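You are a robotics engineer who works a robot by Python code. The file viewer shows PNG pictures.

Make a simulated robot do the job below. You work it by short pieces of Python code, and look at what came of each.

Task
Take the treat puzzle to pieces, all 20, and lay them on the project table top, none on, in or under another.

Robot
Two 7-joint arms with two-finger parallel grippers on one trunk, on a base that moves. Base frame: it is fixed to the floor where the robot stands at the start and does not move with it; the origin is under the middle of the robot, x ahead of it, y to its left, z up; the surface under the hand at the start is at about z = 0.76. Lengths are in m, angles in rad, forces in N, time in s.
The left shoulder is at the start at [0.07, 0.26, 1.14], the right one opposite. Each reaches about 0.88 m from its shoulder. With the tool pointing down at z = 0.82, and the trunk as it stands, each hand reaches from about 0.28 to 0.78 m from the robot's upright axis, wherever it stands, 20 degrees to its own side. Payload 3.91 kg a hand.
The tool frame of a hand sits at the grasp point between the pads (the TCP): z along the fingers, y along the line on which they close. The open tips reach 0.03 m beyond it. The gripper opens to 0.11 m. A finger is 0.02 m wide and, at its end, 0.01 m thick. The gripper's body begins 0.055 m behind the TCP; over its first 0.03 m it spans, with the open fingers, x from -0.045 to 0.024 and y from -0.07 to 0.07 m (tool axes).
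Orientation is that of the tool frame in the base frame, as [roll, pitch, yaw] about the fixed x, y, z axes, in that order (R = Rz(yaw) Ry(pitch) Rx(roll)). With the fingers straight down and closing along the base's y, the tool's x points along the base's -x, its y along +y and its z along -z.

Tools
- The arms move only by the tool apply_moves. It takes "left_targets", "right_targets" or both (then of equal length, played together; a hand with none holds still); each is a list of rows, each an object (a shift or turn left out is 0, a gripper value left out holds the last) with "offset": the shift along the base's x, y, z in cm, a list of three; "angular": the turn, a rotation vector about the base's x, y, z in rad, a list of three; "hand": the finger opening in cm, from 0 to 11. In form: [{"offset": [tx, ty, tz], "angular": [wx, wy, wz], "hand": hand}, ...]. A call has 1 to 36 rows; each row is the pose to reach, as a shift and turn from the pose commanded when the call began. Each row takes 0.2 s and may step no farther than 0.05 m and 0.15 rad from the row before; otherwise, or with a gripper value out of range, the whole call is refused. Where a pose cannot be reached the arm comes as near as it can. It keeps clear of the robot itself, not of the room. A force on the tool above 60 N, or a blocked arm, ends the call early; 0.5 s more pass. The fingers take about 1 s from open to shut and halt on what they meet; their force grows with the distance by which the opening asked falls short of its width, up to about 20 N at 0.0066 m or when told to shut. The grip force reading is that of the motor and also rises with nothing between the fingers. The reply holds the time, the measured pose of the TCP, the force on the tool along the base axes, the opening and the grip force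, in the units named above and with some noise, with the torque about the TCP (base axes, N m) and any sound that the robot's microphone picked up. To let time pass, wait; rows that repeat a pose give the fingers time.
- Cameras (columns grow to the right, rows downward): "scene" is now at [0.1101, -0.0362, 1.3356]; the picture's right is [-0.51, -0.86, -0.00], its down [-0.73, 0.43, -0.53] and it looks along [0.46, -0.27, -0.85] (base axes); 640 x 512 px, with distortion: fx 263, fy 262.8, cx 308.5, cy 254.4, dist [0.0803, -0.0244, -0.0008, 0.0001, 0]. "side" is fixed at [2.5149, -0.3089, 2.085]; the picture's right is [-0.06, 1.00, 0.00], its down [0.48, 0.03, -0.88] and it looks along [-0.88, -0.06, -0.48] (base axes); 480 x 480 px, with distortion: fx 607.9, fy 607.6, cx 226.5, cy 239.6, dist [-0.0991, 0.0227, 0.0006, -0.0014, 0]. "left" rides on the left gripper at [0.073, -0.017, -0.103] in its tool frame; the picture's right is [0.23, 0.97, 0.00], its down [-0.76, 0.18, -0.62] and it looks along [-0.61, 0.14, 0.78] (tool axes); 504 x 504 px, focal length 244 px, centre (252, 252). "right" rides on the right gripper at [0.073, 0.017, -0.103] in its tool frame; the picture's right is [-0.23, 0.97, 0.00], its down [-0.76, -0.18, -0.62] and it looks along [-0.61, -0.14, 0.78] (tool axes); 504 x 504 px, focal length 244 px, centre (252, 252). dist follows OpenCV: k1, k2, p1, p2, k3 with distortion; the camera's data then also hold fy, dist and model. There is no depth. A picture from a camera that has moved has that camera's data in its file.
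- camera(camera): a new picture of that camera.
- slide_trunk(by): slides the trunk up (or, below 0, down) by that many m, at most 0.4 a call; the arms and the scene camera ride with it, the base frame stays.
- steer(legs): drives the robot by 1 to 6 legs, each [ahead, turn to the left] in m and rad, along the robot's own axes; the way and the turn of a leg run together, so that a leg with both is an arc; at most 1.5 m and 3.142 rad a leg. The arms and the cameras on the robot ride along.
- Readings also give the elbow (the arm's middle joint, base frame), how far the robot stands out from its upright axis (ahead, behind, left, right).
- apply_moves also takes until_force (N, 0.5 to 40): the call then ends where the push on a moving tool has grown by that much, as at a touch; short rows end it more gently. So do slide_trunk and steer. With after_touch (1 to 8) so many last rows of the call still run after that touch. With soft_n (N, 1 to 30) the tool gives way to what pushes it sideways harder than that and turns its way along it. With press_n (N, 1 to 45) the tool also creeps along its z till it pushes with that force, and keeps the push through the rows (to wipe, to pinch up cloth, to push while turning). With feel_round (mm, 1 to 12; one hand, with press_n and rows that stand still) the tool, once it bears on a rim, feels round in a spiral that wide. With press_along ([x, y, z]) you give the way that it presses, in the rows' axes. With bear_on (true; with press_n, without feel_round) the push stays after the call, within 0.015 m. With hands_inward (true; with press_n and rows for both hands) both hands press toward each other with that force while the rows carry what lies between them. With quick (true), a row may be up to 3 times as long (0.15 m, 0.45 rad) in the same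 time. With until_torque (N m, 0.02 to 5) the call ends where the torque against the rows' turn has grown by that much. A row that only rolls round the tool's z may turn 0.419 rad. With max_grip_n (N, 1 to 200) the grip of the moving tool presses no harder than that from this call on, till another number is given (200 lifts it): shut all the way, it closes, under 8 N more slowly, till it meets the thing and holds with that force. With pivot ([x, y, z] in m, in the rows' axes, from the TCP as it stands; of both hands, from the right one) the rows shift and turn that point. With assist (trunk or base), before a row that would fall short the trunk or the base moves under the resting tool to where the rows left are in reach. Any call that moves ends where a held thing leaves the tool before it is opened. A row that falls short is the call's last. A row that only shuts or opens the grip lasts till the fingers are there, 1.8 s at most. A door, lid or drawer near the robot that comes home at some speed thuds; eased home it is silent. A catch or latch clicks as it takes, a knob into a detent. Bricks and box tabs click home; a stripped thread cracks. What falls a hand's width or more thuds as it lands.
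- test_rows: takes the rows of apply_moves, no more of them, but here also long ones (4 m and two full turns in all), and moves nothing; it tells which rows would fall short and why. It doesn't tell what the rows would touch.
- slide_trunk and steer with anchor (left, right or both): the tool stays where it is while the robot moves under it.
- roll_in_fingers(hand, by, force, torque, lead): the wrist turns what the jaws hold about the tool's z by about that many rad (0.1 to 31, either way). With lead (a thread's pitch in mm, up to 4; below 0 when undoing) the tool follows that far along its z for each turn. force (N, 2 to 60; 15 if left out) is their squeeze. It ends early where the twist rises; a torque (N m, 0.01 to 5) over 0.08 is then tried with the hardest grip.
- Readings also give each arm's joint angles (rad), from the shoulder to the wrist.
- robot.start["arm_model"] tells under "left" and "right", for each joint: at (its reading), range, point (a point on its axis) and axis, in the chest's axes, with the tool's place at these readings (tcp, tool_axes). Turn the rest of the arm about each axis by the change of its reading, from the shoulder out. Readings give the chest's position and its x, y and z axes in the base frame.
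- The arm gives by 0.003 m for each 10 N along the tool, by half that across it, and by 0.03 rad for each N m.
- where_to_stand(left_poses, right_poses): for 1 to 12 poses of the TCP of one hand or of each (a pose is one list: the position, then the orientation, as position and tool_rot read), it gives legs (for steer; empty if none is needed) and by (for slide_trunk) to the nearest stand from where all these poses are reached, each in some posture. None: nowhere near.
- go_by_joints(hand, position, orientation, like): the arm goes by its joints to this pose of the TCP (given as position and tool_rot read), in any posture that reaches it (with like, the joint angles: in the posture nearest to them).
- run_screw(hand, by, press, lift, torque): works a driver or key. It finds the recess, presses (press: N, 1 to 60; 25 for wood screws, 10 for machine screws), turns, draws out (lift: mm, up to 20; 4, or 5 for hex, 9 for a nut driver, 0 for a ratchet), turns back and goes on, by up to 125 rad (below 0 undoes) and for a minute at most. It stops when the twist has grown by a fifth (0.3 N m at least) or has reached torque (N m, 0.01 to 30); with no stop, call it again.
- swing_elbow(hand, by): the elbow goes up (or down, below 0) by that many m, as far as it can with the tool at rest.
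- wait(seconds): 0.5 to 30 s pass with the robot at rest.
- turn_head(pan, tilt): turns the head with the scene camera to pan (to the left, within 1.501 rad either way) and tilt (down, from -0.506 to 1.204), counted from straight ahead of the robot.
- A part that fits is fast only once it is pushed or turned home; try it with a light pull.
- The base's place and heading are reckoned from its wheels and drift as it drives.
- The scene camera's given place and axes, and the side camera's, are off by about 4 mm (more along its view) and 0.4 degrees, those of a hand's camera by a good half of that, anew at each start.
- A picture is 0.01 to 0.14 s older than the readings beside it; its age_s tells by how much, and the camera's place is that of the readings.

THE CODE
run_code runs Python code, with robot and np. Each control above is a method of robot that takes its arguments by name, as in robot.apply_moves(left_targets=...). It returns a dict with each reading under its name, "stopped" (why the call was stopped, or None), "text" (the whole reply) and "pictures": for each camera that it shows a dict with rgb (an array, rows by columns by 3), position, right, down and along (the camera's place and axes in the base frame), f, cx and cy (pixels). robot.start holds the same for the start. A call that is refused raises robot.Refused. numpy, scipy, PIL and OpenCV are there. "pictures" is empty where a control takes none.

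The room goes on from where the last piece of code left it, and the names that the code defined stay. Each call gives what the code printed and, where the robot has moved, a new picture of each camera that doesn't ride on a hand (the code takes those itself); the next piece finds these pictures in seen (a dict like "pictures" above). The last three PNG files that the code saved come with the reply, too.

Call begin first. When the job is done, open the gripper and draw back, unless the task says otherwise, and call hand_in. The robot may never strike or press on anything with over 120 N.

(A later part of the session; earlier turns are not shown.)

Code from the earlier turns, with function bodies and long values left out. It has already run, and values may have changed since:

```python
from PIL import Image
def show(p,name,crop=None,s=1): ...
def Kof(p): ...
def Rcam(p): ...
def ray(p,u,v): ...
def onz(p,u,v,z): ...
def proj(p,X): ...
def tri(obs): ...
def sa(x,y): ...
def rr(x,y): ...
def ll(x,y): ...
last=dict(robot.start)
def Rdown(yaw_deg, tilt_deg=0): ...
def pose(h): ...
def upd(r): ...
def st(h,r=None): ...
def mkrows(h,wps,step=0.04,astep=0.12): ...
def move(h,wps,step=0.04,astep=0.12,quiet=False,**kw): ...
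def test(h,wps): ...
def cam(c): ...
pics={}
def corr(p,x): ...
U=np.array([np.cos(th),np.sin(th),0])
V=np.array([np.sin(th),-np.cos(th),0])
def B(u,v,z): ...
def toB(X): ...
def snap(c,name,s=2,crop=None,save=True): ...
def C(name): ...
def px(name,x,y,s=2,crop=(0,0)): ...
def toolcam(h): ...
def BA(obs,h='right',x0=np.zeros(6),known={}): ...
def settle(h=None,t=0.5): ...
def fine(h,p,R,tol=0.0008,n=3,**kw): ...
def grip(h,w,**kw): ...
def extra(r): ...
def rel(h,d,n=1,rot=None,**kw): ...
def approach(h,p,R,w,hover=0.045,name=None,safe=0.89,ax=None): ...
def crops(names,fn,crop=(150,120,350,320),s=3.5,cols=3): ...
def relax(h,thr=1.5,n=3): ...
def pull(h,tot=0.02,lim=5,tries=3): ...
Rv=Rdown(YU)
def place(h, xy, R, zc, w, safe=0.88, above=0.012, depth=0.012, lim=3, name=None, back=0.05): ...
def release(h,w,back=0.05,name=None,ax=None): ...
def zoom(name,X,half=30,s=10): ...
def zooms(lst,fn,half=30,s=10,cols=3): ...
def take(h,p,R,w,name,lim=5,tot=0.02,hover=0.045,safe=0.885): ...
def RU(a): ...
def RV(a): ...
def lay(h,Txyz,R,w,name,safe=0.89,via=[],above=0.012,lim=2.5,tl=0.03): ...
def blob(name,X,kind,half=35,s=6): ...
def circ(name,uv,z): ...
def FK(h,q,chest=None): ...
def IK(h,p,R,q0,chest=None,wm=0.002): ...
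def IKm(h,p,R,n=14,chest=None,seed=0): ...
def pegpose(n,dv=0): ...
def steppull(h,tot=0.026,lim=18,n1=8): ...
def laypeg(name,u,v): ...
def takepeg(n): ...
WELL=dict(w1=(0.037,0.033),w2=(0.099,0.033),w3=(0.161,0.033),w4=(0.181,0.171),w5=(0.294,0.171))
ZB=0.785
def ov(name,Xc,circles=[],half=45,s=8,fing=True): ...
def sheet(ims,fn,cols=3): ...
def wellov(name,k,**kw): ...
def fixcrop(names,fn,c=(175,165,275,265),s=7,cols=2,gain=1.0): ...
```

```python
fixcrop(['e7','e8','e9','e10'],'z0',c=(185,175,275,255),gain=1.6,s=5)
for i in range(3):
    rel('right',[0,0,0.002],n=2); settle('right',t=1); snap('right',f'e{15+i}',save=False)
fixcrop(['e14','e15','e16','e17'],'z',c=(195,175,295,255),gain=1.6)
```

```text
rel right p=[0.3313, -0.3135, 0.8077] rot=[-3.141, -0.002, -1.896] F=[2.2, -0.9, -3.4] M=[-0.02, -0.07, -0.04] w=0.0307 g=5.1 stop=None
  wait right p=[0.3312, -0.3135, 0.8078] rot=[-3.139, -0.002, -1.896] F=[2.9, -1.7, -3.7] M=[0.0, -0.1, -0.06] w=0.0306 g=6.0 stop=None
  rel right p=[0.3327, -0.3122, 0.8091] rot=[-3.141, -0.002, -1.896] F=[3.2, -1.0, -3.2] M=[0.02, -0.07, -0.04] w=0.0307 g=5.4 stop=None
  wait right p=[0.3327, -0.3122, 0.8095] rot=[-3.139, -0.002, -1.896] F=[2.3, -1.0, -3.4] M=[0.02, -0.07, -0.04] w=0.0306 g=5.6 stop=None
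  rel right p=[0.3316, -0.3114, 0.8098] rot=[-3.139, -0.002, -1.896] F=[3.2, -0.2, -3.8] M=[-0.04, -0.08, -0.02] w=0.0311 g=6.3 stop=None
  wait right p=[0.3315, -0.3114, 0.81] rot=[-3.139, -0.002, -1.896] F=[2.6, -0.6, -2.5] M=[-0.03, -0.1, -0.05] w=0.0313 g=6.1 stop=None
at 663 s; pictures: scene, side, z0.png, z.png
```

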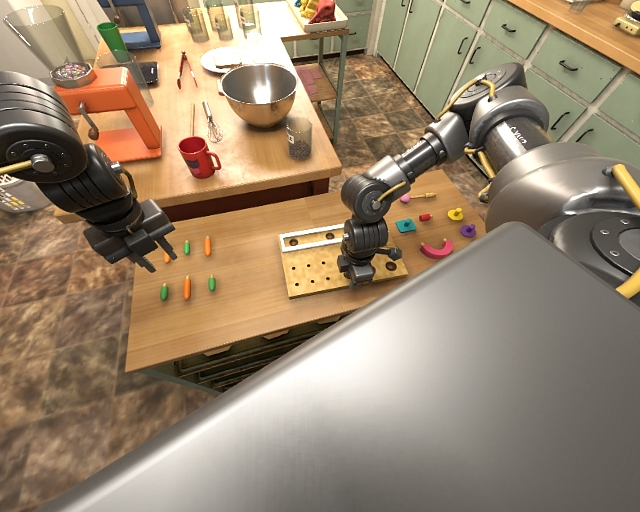

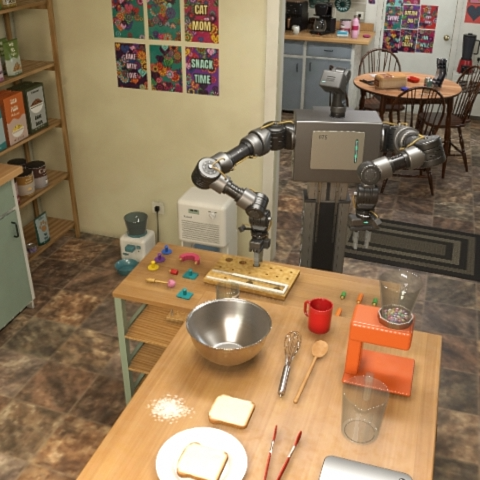

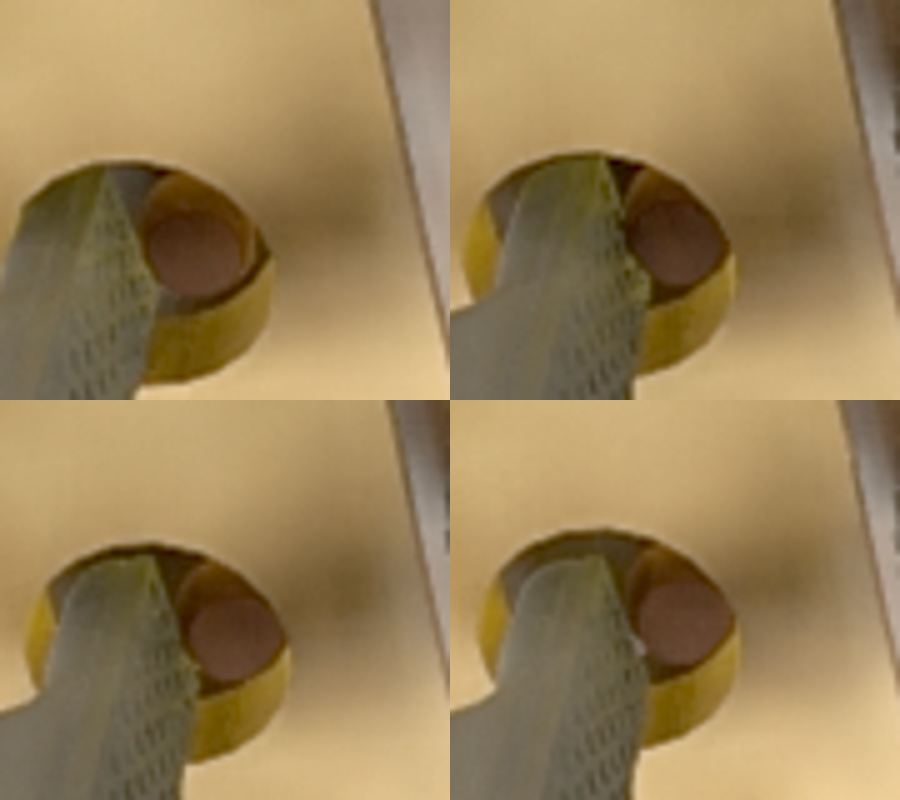

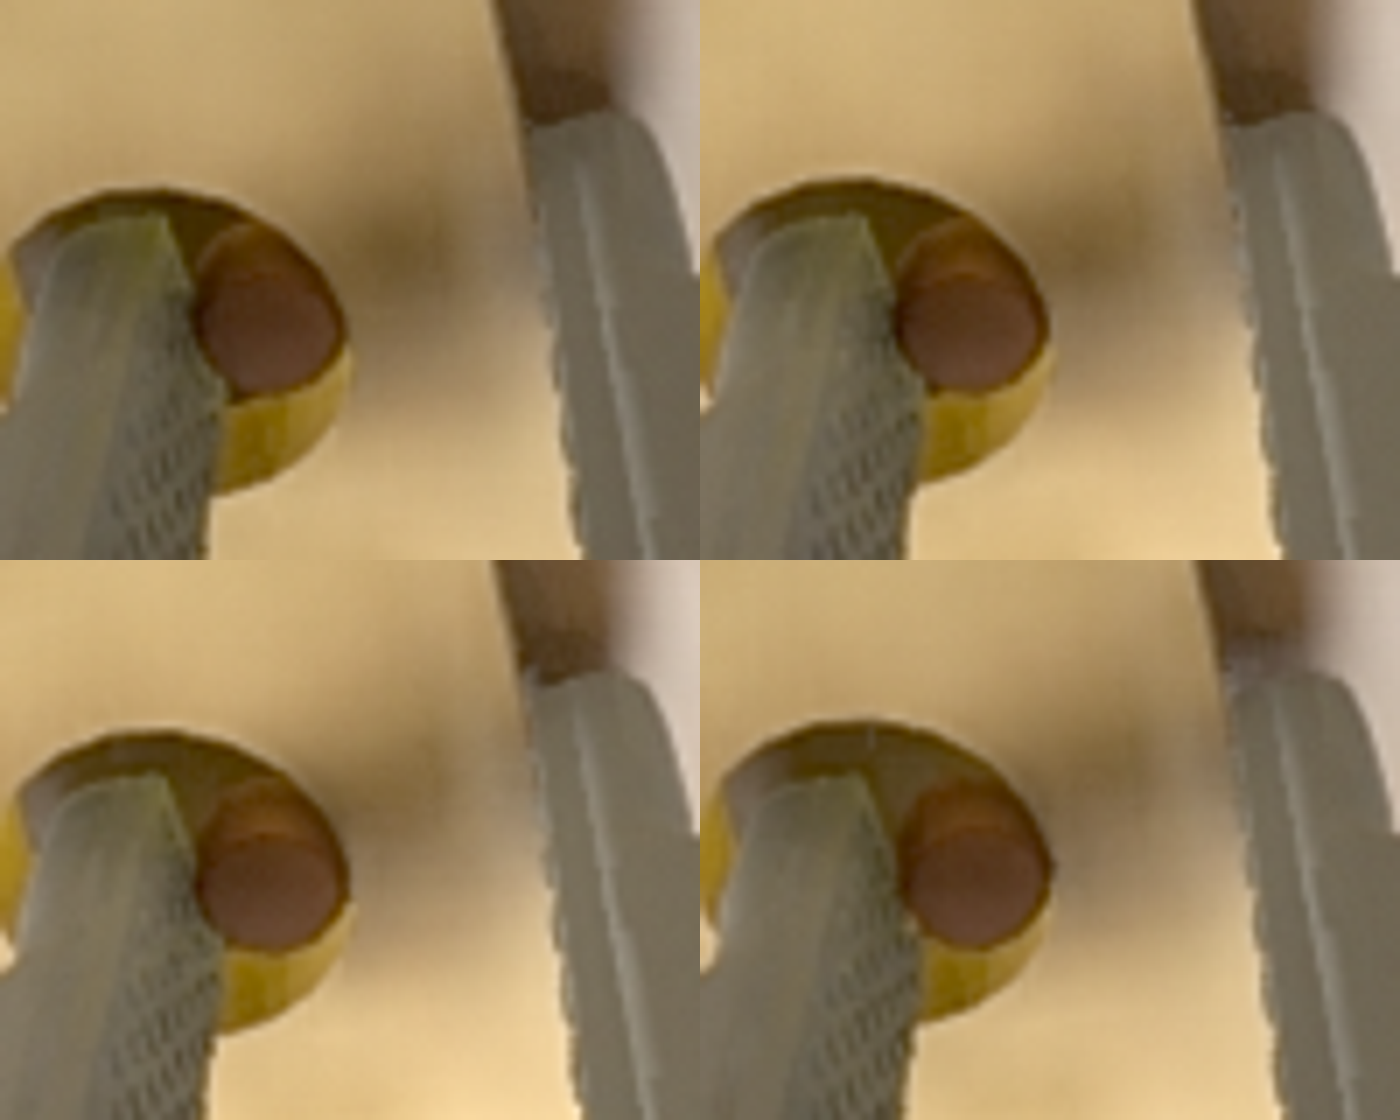

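```python
r=upd(robot.apply_moves(right_targets=[dict(offset=[0,0,0],hand=0)]*2,max_grip_n=2)); settle('right',t=1)
rel('right',-V*0.0012,n=2); settle('right',t=1); snap('right','e18',save=False)
for i in range(3):
    rel('right',[0,0,0.001],n=2); settle('right',t=1); snap('right',f'e{19+i}',save=False)
fixcrop(['e18','e19','e20','e21'],'z',c=(195,175,295,255),gain=1.6)
```

```text
wait right p=[0.3317, -0.3125, 0.8099] rot=[3.139, 0.003, -1.896] F=[2.4, -1.4, -1.1] M=[0.01, -0.08, -0.03] w=0.0313 g=1.8 stop=None
  rel right p=[0.3317, -0.3123, 0.8104] rot=[3.141, 0.003, -1.895] F=[4.3, -1.6, -1.7] M=[-0.07, -0.08, -0.01] w=0.0313 g=2.7 stop=None
  wait right p=[0.332, -0.3126, 0.8111] rot=[3.141, 0.003, -1.895] F=[4.4, -2.0, -0.7] M=[-0.04, -0.13, -0.02] w=0.0312 g=2.1 stop=None
  rel right p=[0.3318, -0.3122, 0.8134] rot=[3.141, 0.003, -1.895] F=[3.7, -1.0, -0.2] M=[-0.04, -0.13, 0.03] w=0.0312 g=3.1 stop=None
  wait right p=[0.3318, -0.312, 0.8137] rot=[3.141, 0.003, -1.895] F=[4.3, -1.5, 0.3] M=[-0.06, -0.16, 0.03] w=0.0309 g=2.0 stop=None
  rel right p=[0.3318, -0.3118, 0.8152] rot=[3.141, 0.003, -1.895] F=[4.0, -1.1, 1.6] M=[-0.06, -0.1, 0.02] w=0.0311 g=2.1 stop=None
  wait right p=[0.3318, -0.3118, 0.8153] rot=[3.141, 0.003, -1.895] F=[4.1, -1.9, 0.3] M=[-0.07, -0.13, 0.0] w=0.031 g=2.4 stop=None
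  rel right p=[0.3309, -0.3131, 0.8161] rot=[3.141, 0.003, -1.895] F=[4.9, -1.8, 1.2] M=[-0.04, -0.13, -0.01] w=0.0312 g=2.5 stop=None
  wait right p=[0.3309, -0.3132, 0.8162] rot=[3.141, 0.003, -1.895] F=[4.4, -1.7, 0.3] M=[-0.09, -0.16, 0.01] w=0.0308 g=2.8 stop=None
at 678 s; pictures: scene, side, z.png
```

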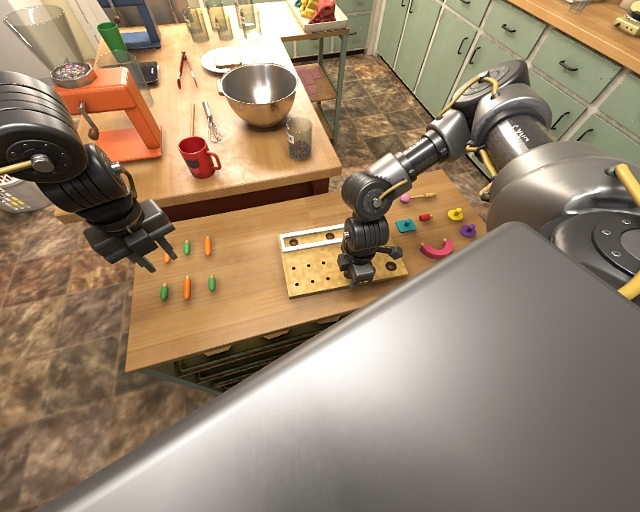

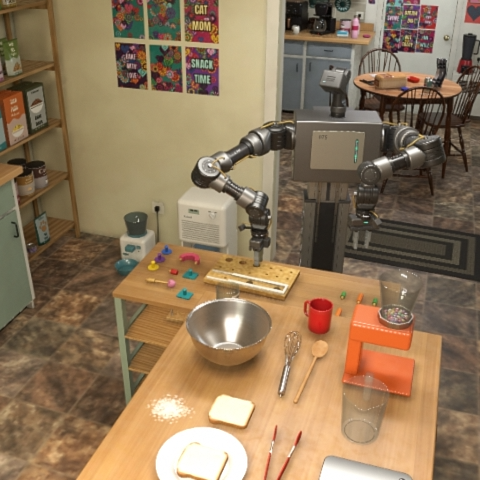

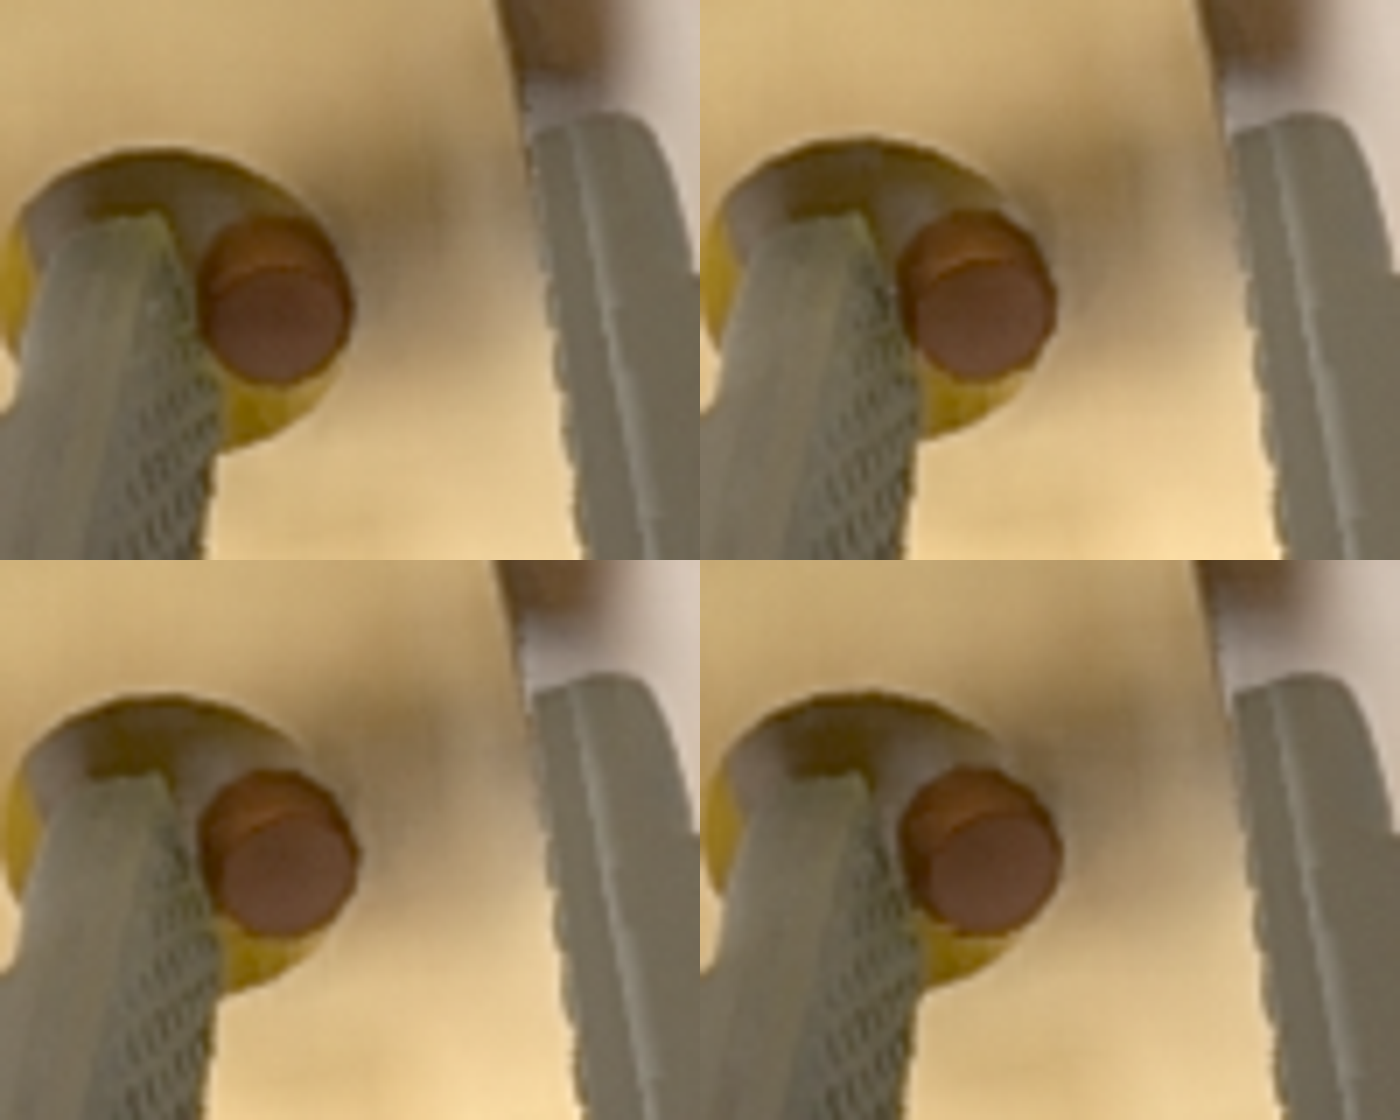

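```python
rel('right',V*0.003,n=6); settle('right',t=1); snap('right','e22',save=False)
if last['right_grip_width']<0.0275 and last['right_force'][0]>2:
    rel('right',V*0.003,n=6); settle('right',t=1); snap('right','e23',save=False)
    rel('right',V*0.003,n=6); settle('right',t=1); snap('right','e24',save=False)
    fixcrop(['e22','e23','e24'],'z',c=(195,175,295,255),gain=1.6)
else: fixcrop(['e21','e22'],'z',c=(195,175,295,255),gain=1.6)
```

```text
rel right p=[0.3334, -0.313, 0.8154] rot=[3.137, 0.002, -1.894] F=[-0.3, -0.1, 0.1] M=[0.01, 0.01, -0.04] w=0.0174 g=0.1 stop=None
  wait right p=[0.3336, -0.3132, 0.815] rot=[3.137, 0.002, -1.894] F=[0.5, 0.1, 0.0] M=[0.01, -0.01, -0.01] w=0.0002 g=0.1 stop=None
at 684 s; pictures: scene, side, z.png
```

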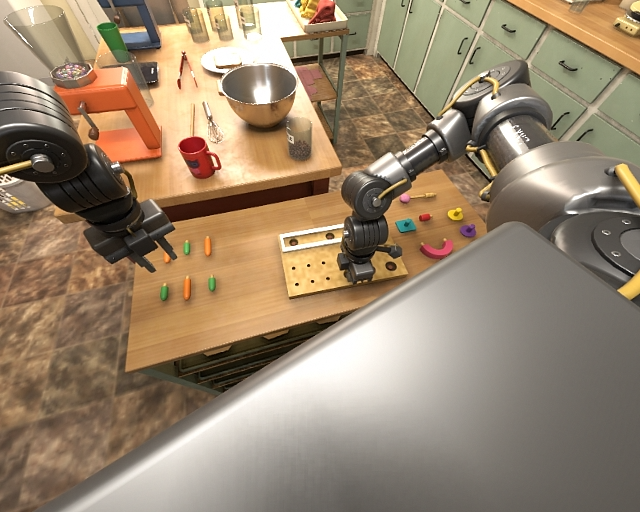

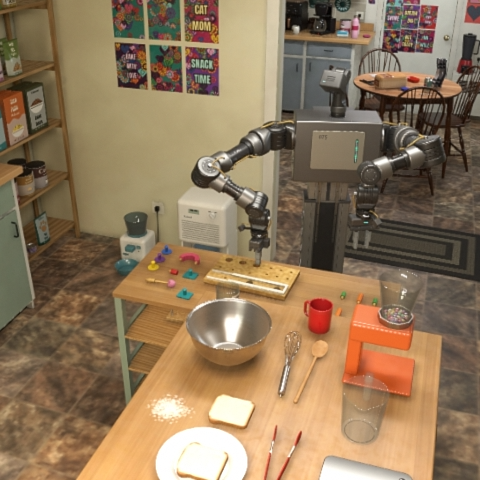

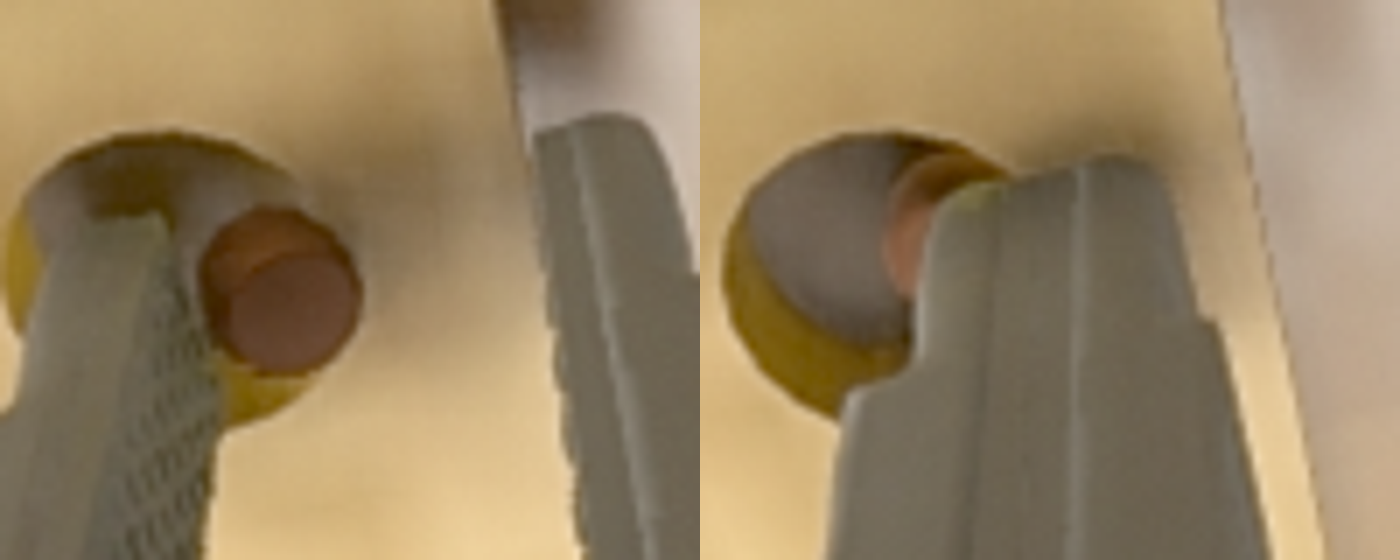

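```python
rel('right',[0,0,0.012],n=2)
w=0.064
u0,v0=WELL['w3']
move('right',[(B(u0,v0+0.0005-w/2,ZB+0.03+0.012),Rv,w)],step=0.01); settle(t=1); snap('right','e25',save=False); print(toB(pose('right')[0]))
sheet([wellov('e25','w3',s=8)],'z')
```

```text
rel right p=[0.3328, -0.3135, 0.8268] rot=[3.137, 0.002, -1.894] F=[1.0, 0.9, -0.3] M=[-0.06, 0.06, 0.0] w=0.0002 g=0.0 stop=None
right p=[0.3221, -0.3084, 0.8282] rot=[-3.141, 0.0, -1.902] F=[-0.2, 0.0, 0.5] M=[-0.02, 0.0, 0.0] w=0.0638 g=0.0 stop=None
[0.1635 0.0038 0.8283]
at 687 s; pictures: scene, side, z.png
```

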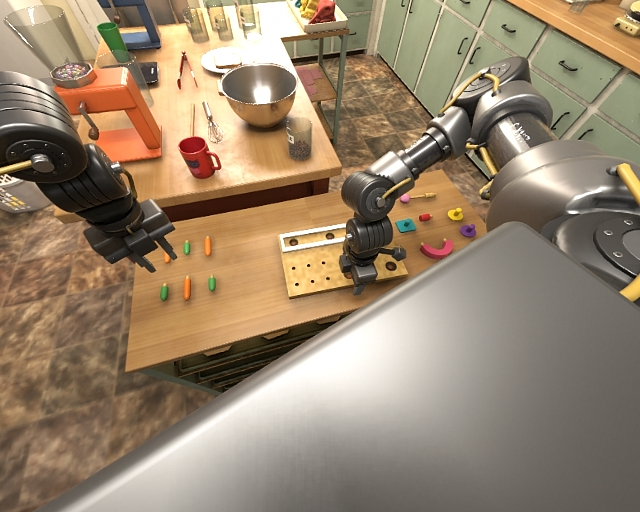

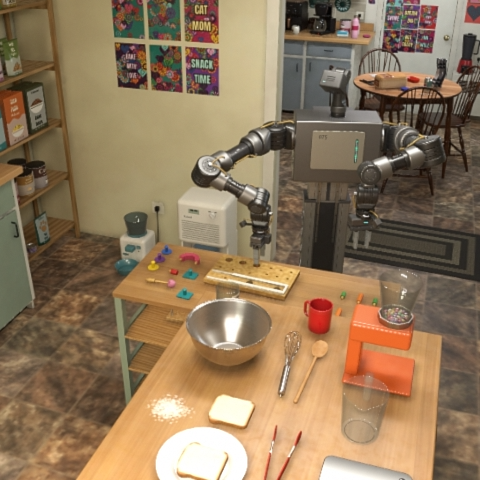

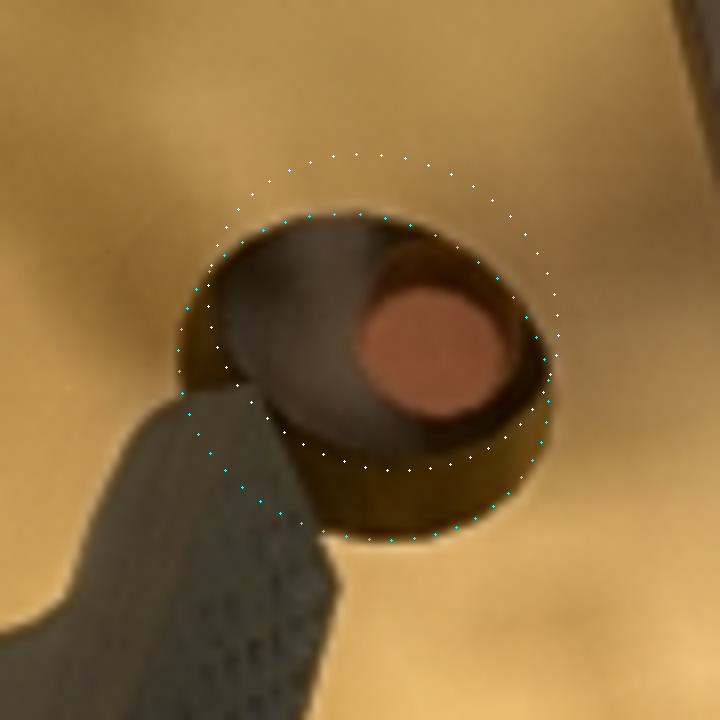

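```python
rel('right',[0,0,-0.010],n=3)
r=rel('right',[0,0,-0.022],n=22,until_force=2); settle('right'); print('tip z',pose('right')[0][2]-0.03)
if pose('right')[0][2]-0.03<0.773:
    grip('right',0.0,max_grip_n=2.5); settle('right',t=1.5); snap('right','f0',save=False)
    rel('right',[0,0,0.007],n=7); settle('right',t=1); snap('right','f1',save=False)
    for i in range(4):
        rel('right',V*0.0004,n=2); settle('right',t=1)
    snap('right','f2',save=False)
    rel('right',V*0.003,n=20); settle('right',t=1); snap('right','f3',save=False)
    fixcrop(['f0','f1','f2','f3'],'z',c=(165,175,265,255),gain=1.6,s=6)
```

```text
rel right p=[0.3216, -0.31, 0.8181] rot=[3.141, 0.0, -1.902] F=[-0.2, 0.4, 0.2] M=[0.0, -0.01, 0.0] w=0.0638 g=0.1 stop=None
  rel right p=[0.3212, -0.3083, 0.8005] rot=[-3.141, 0.0, -1.902] F=[0.2, -0.7, 0.9] M=[0.01, -0.02, -0.02] w=0.0638 g=0.0 stop=stopped in row 20 (right hand): the force on the tool changed by as much as was asked; the commanded pose now lies on the row's line, as far along as the tool got
  wait right p=[0.3212, -0.3084, 0.8005] rot=[-3.141, 0.0, -1.902] F=[-0.2, -0.1, 0.4] M=[-0.02, 0.02, -0.04] w=0.0638 g=0.0 stop=None
tip z 0.7705
  grip right p=[0.3227, -0.3088, 0.8002] rot=[-3.132, -0.001, -1.9] F=[3.2, -1.1, 0.7] M=[-0.02, -0.1, -0.02] w=0.0502 g=1.7 stop=None
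  wait right p=[0.3227, -0.3088, 0.8002] rot=[-3.132, -0.001, -1.9] F=[4.0, -1.4, 0.3] M=[-0.08, -0.06, -0.03] w=0.0501 g=2.3 stop=None
  rel right p=[0.3214, -0.3082, 0.8052] rot=[-3.134, 0.001, -1.9] F=[4.8, -1.8, -0.9] M=[-0.01, -0.11, 0.02] w=0.0506 g=2.7 stop=None
  wait right p=[0.3214, -0.3081, 0.8053] rot=[-3.134, 0.001, -1.9] F=[4.9, -1.7, -1.0] M=[-0.05, -0.08, 0.01] w=0.0506 g=2.5 stop=None
  rel right p=[0.3214, -0.3087, 0.8056] rot=[-3.134, 0.001, -1.9] F=[4.4, -1.1, -1.6] M=[-0.04, -0.06, 0.02] w=0.0501 g=2.1 stop=None
  wait right p=[0.3243, -0.3089, 0.8071] rot=[-3.134, 0.001, -1.9] F=[3.2, -1.3, -1.0] M=[-0.03, -0.03, -0.01] w=0.0501 g=1.7 stop=None
  rel right p=[0.3244, -0.3088, 0.8072] rot=[-3.134, 0.001, -1.9] F=[3.5, -0.5, -1.7] M=[0.0, -0.07, 0.03] w=0.0501 g=1.9 stop=None
  wait right p=[0.3257, -0.3095, 0.8062] rot=[-3.137, 0.005, -1.902] F=[5.3, -1.1, -0.8] M=[-0.05, -0.08, 0.01] w=0.0473 g=2.2 stop=None
  rel right p=[0.3257, -0.3096, 0.8062] rot=[-3.136, 0.005, -1.902] F=[4.5, -1.5, -0.6] M=[-0.02, -0.11, -0.01] w=0.0473 g=2.6 stop=None
  wait right p=[0.3257, -0.3096, 0.8063] rot=[-3.136, 0.005, -1.902] F=[5.5, -1.1, -0.9] M=[-0.03, -0.11, 0.02] w=0.0473 g=2.5 stop=None
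  rel right p=[0.3261, -0.3095, 0.8062] rot=[-3.137, 0.003, -1.902] F=[3.0, -1.1, -0.2] M=[-0.02, -0.08, -0.01] w=0.0467 g=2.0 stop=None
  wait right p=[0.3262, -0.3094, 0.8062] rot=[-3.137, 0.003, -1.902] F=[2.5, -1.0, 0.4] M=[-0.05, -0.09, 0.04] w=0.0467 g=1.4 stop=None
  rel right p=[0.3288, -0.3104, 0.8067] rot=[-3.139, -0.001, -1.905] F=[4.0, -1.1, 0.9] M=[-0.02, -0.1, 0.02] w=0.0382 g=2.4 stop=None
  wait right p=[0.3286, -0.3107, 0.8065] rot=[-3.139, -0.001, -1.905] F=[4.5, -2.5, -0.1] M=[-0.04, -0.09, 0.02] w=0.0382 g=2.2 stop=None
at 719 s; pictures: scene, side, z.png
```

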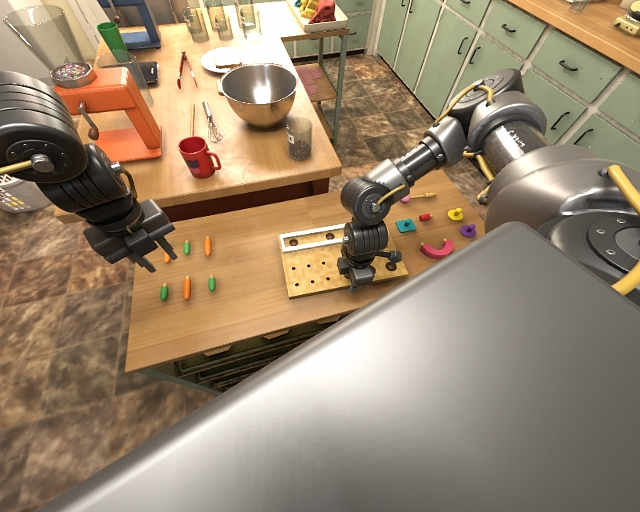

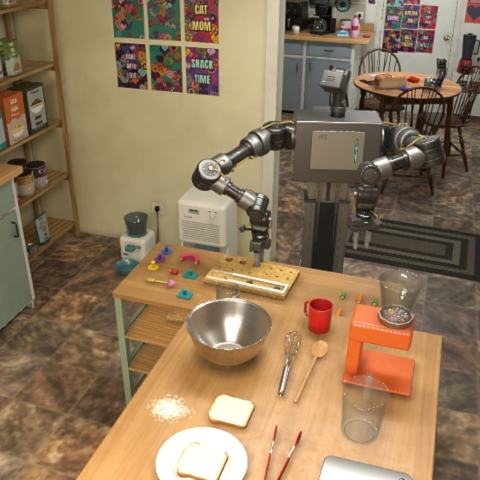

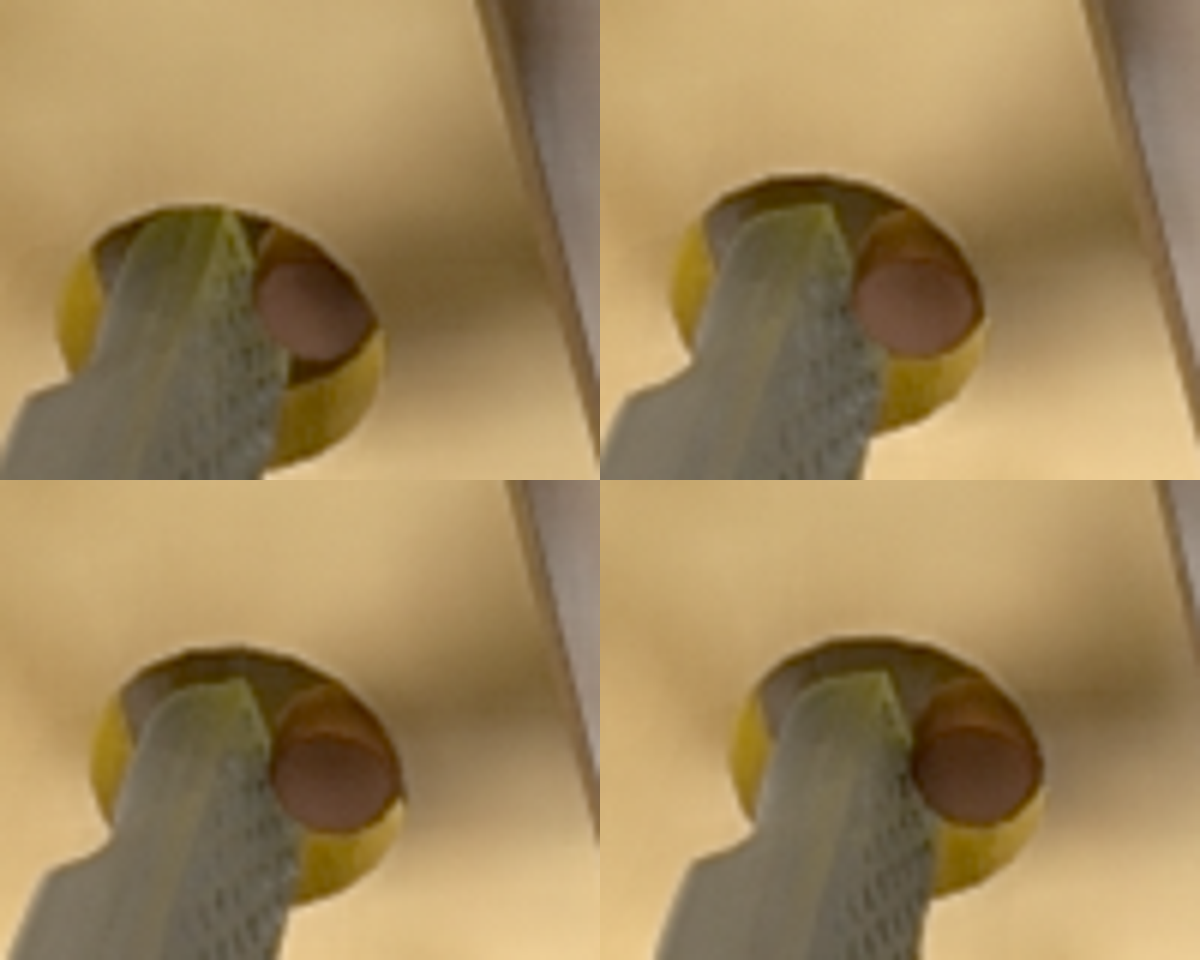

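```python
def setgrip(h,n):
    r=upd(robot.apply_moves(**{h+'_targets':[dict(offset=[0,0,0],hand=0)]*2},max_grip_n=n)); extra(r); settle(h,t=1)
def tipA(h='right',sgn=-1):
    p,R=pose(h); return R@np.array([0,sgn*last[h+'_grip_width']/2,0.03])
setgrip('right',3.5)
rel('right',[0,0,0],n=25,rot=U*np.radians(10),pivot=[float(x) for x in tipA()]); settle('right',t=1); snap('right','f4',save=False)
print('tipA',toB(pose('right')[0]+tipA()),'tipB',toB(pose('right')[0]+tipA(sgn=1)))
rel('right',[0,0,0.004],n=12); settle('right',t=1); snap('right','f5',save=False)
print('tipA',toB(pose('right')[0]+tipA()),'tipB',toB(pose('right')[0]+tipA(sgn=1)))
fixcrop(['f4','f5'],'z',c=(185,165,305,255),gain=1.6,s=6)
```

```text
wait right p=[0.3286, -0.3107, 0.8065] rot=[-3.139, -0.001, -1.905] F=[4.7, -1.3, 0.1] M=[-0.01, -0.09, 0.0] w=0.0382 g=1.9 stop=None
  rel right p=[0.3335, -0.3114, 0.8101] rot=[2.979, -0.001, -1.9] F=[5.1, -1.3, -0.1] M=[-0.09, -0.17, 0.02] w=0.0376 g=3.3 stop=None
  wait right p=[0.3335, -0.3114, 0.8101] rot=[2.978, -0.001, -1.9] F=[4.7, -1.9, -0.8] M=[-0.06, -0.17, 0.0] w=0.0376 g=2.3 stop=None
tipA [0.1643 0.029  0.7774] tipB [ 0.1643 -0.0081  0.7836]
  rel right p=[0.3332, -0.3121, 0.813] rot=[2.978, -0.001, -1.9] F=[5.5, -1.9, -1.0] M=[-0.05, -0.15, -0.01] w=0.0376 g=3.4 stop=None
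  wait right p=[0.3332, -0.3117, 0.8133] rot=[2.978, -0.001, -1.9] F=[4.4, -2.4, -0.3] M=[-0.07, -0.14, 0.0] w=0.0376 g=3.4 stop=None
tipA [0.1639 0.0288 0.7806] tipB [ 0.1639 -0.0083  0.7868]
at 736 s; pictures: scene, side, z.png
```

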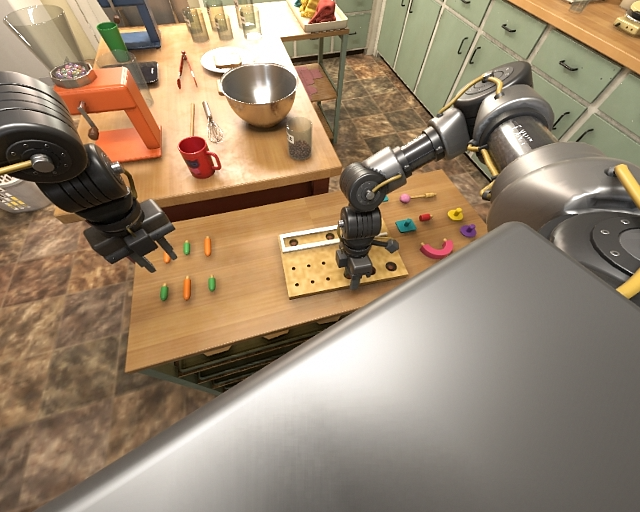

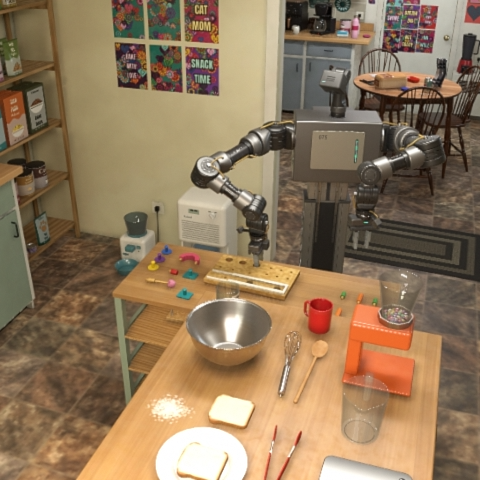

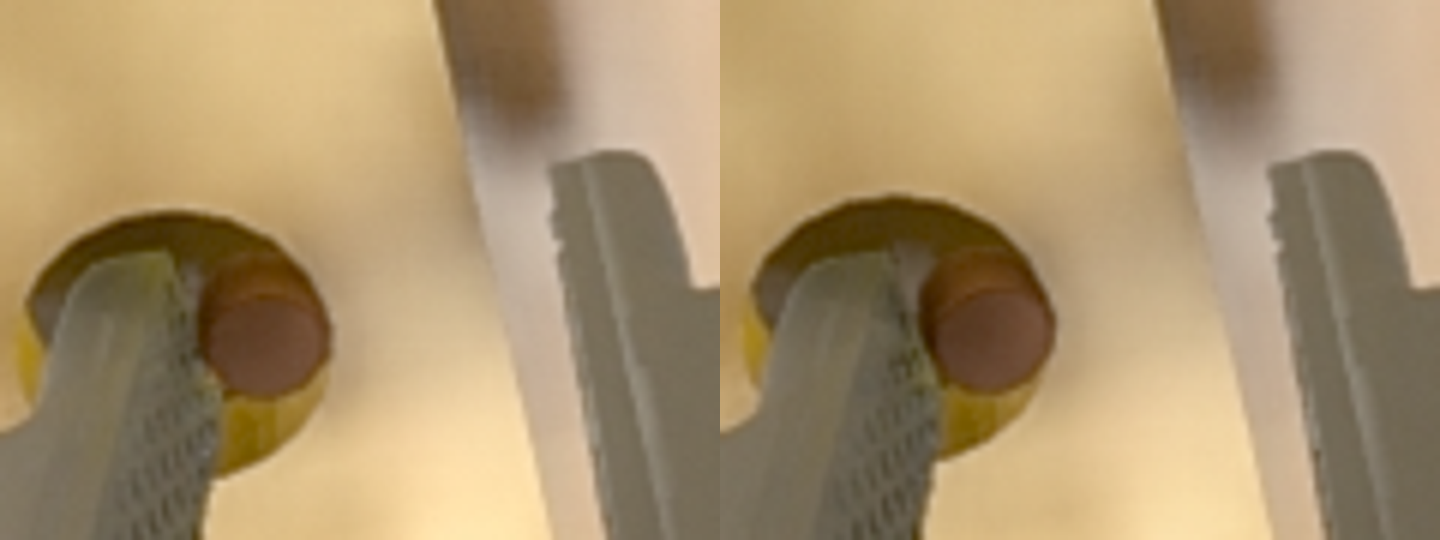

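```python
dA=RU(10)@V
def tips_(): print('    tipA',toB(pose('right')[0]+tipA()),'tipB',toB(pose('right')[0]+tipA(sgn=1)))
rel('right',dA*0.0045+[0,0,0.0015],n=32); settle('right',t=1); snap('right','f6',save=False); tips_()
names=['f6']
if last['right_grip_width']>0.02:
    rel('right',dA*0.004+[0,0,0.0015],n=30); settle('right',t=1); snap('right','f7',save=False); tips_(); names.append('f7')
fixcrop(names,'z',c=(185,165,305,255),gain=1.6,s=6)
```

```text
rel right p=[0.3369, -0.3135, 0.8145] rot=[2.97, -0.005, -1.896] F=[4.6, -2.1, 1.2] M=[-0.05, -0.09, 0.01] w=0.0302 g=2.1 stop=None
  wait right p=[0.3368, -0.3136, 0.8145] rot=[2.97, -0.005, -1.896] F=[5.0, -1.3, -1.3] M=[-0.03, -0.12, -0.01] w=0.0302 g=2.6 stop=None
    tipA [0.1632 0.029  0.7824] tipB [ 0.1631 -0.0008  0.7875]
  rel right p=[0.3405, -0.3144, 0.8157] rot=[2.977, 0.0, -1.898] F=[5.8, -1.6, -0.2] M=[-0.1, -0.16, 0.0] w=0.0209 g=2.1 stop=None
  wait right p=[0.3405, -0.3143, 0.8156] rot=[2.977, 0.0, -1.898] F=[5.3, -1.7, 0.9] M=[-0.04, -0.15, -0.01] w=0.0209 g=2.7 stop=None
    tipA [0.1638 0.0283 0.7843] tipB [0.1638 0.0077 0.7877]
at 755 s; pictures: scene, side, z.png
```

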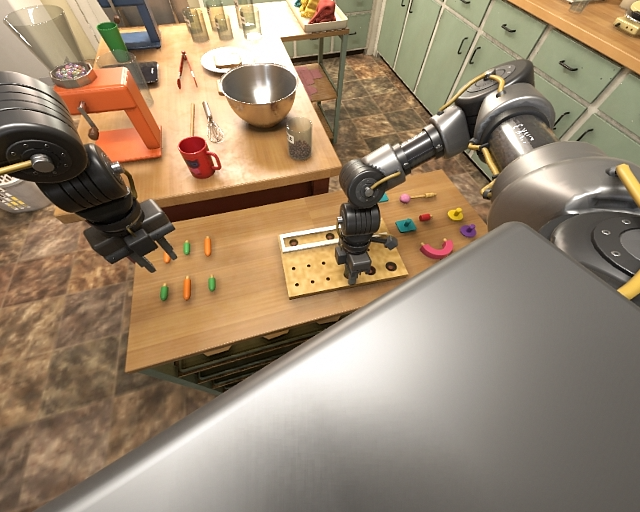

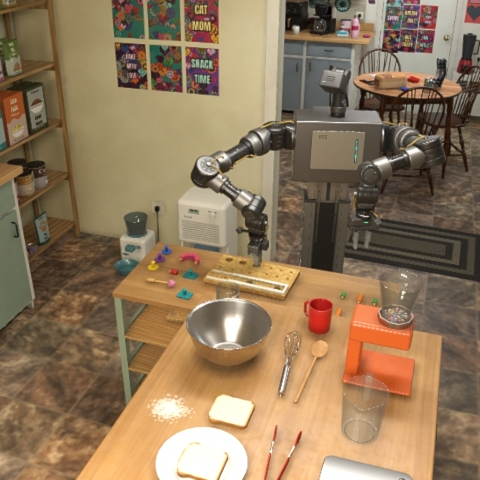

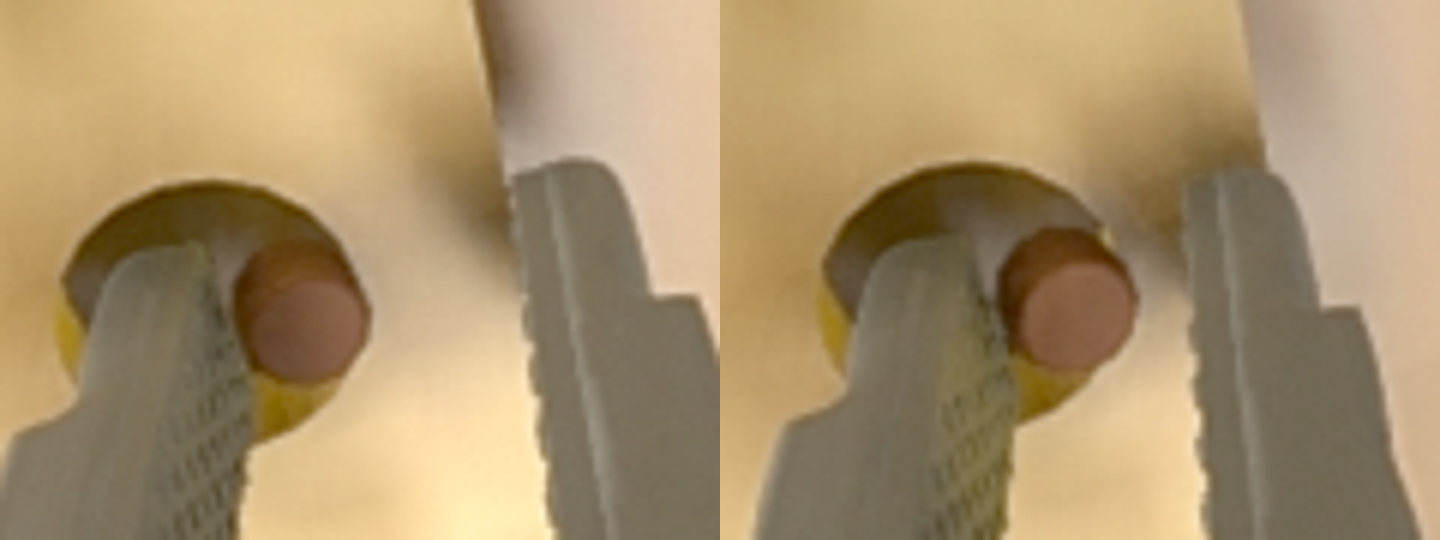

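```python
rel('right',dA*0.0042,n=30); settle('right',t=1); snap('right','f8',save=False); tips_()
fixcrop(['f7','f8'],'z',c=(185,165,305,255),gain=1.6,s=6)
```

```text
rel right p=[0.3446, -0.315, 0.8146] rot=[2.97, -0.005, -1.9] F=[2.5, -1.1, 0.3] M=[-0.02, -0.07, 0.01] w=0.0153 g=2.4 stop=None
  wait right p=[0.3446, -0.3149, 0.8146] rot=[2.97, -0.005, -1.9] F=[3.0, -0.8, 0.2] M=[-0.02, -0.03, -0.02] w=0.0152 g=2.0 stop=None
    tipA [0.1644 0.0294 0.7837] tipB [0.1645 0.0144 0.7863]
at 764 s; pictures: scene, side, z.png
```

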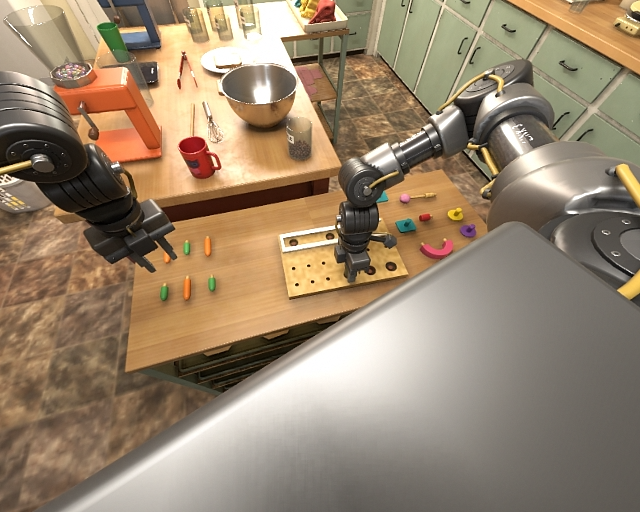

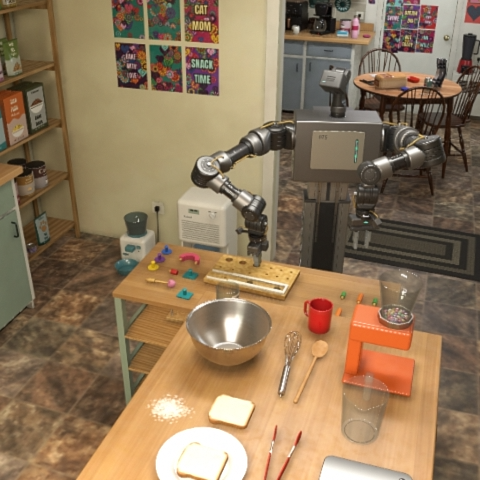

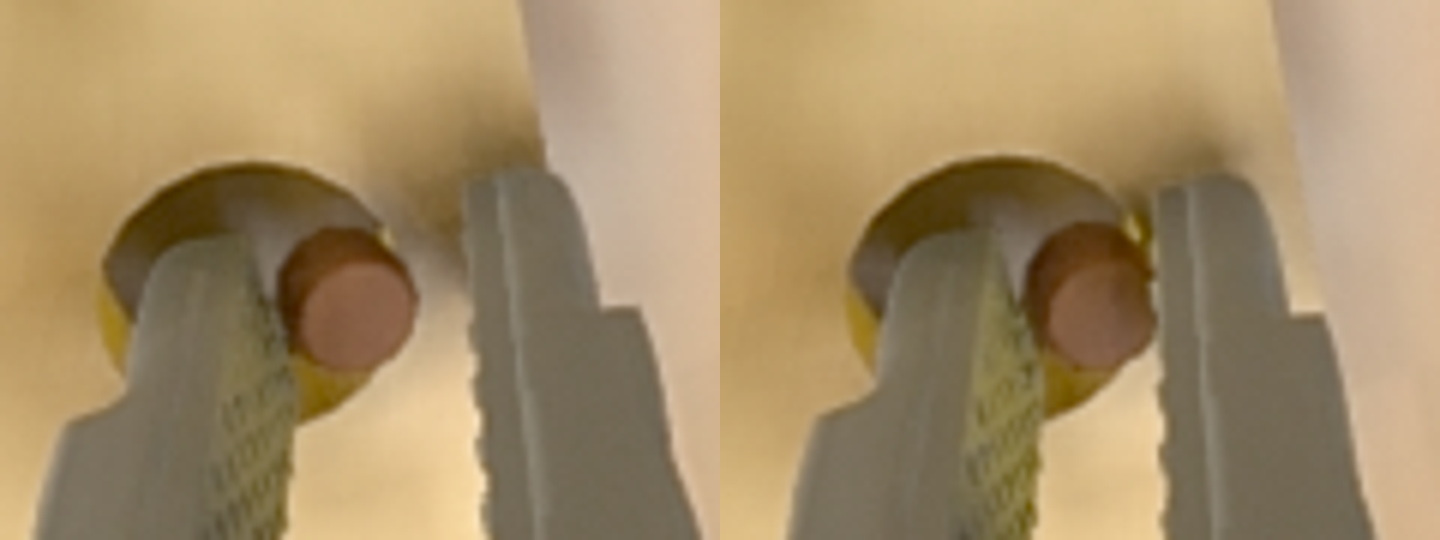

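```python
rel('right',dA*0.0015,n=10); settle('right',t=1)
rel('right',[0,0,0.012],n=12); settle('right',t=1); snap('right','f9',save=False)
fixcrop(['f8','f9'],'z',c=(185,165,305,255),gain=1.6,s=6)
```

```text
rel right p=[0.3449, -0.3151, 0.8144] rot=[2.966, -0.003, -1.9] F=[-0.2, 0.7, 0.1] M=[0.02, 0.01, 0.0] w=0.0153 g=2.2 stop=None
  wait right p=[0.3451, -0.3153, 0.8141] rot=[2.966, -0.003, -1.9] F=[0.3, -0.2, 0.2] M=[0.02, 0.0, 0.0] w=0.0153 g=2.8 stop=None
  rel right p=[0.3445, -0.3168, 0.8258] rot=[2.966, -0.003, -1.9] F=[-0.2, 0.3, -0.1] M=[-0.01, -0.01, -0.04] w=0.0153 g=2.2 stop=None
  wait right p=[0.3445, -0.3168, 0.8257] rot=[2.966, -0.003, -1.9] F=[0.2, 0.2, 0.3] M=[0.0, 0.01, 0.02] w=0.0153 g=2.4 stop=None
at 770 s; pictures: scene, side, z.png
```

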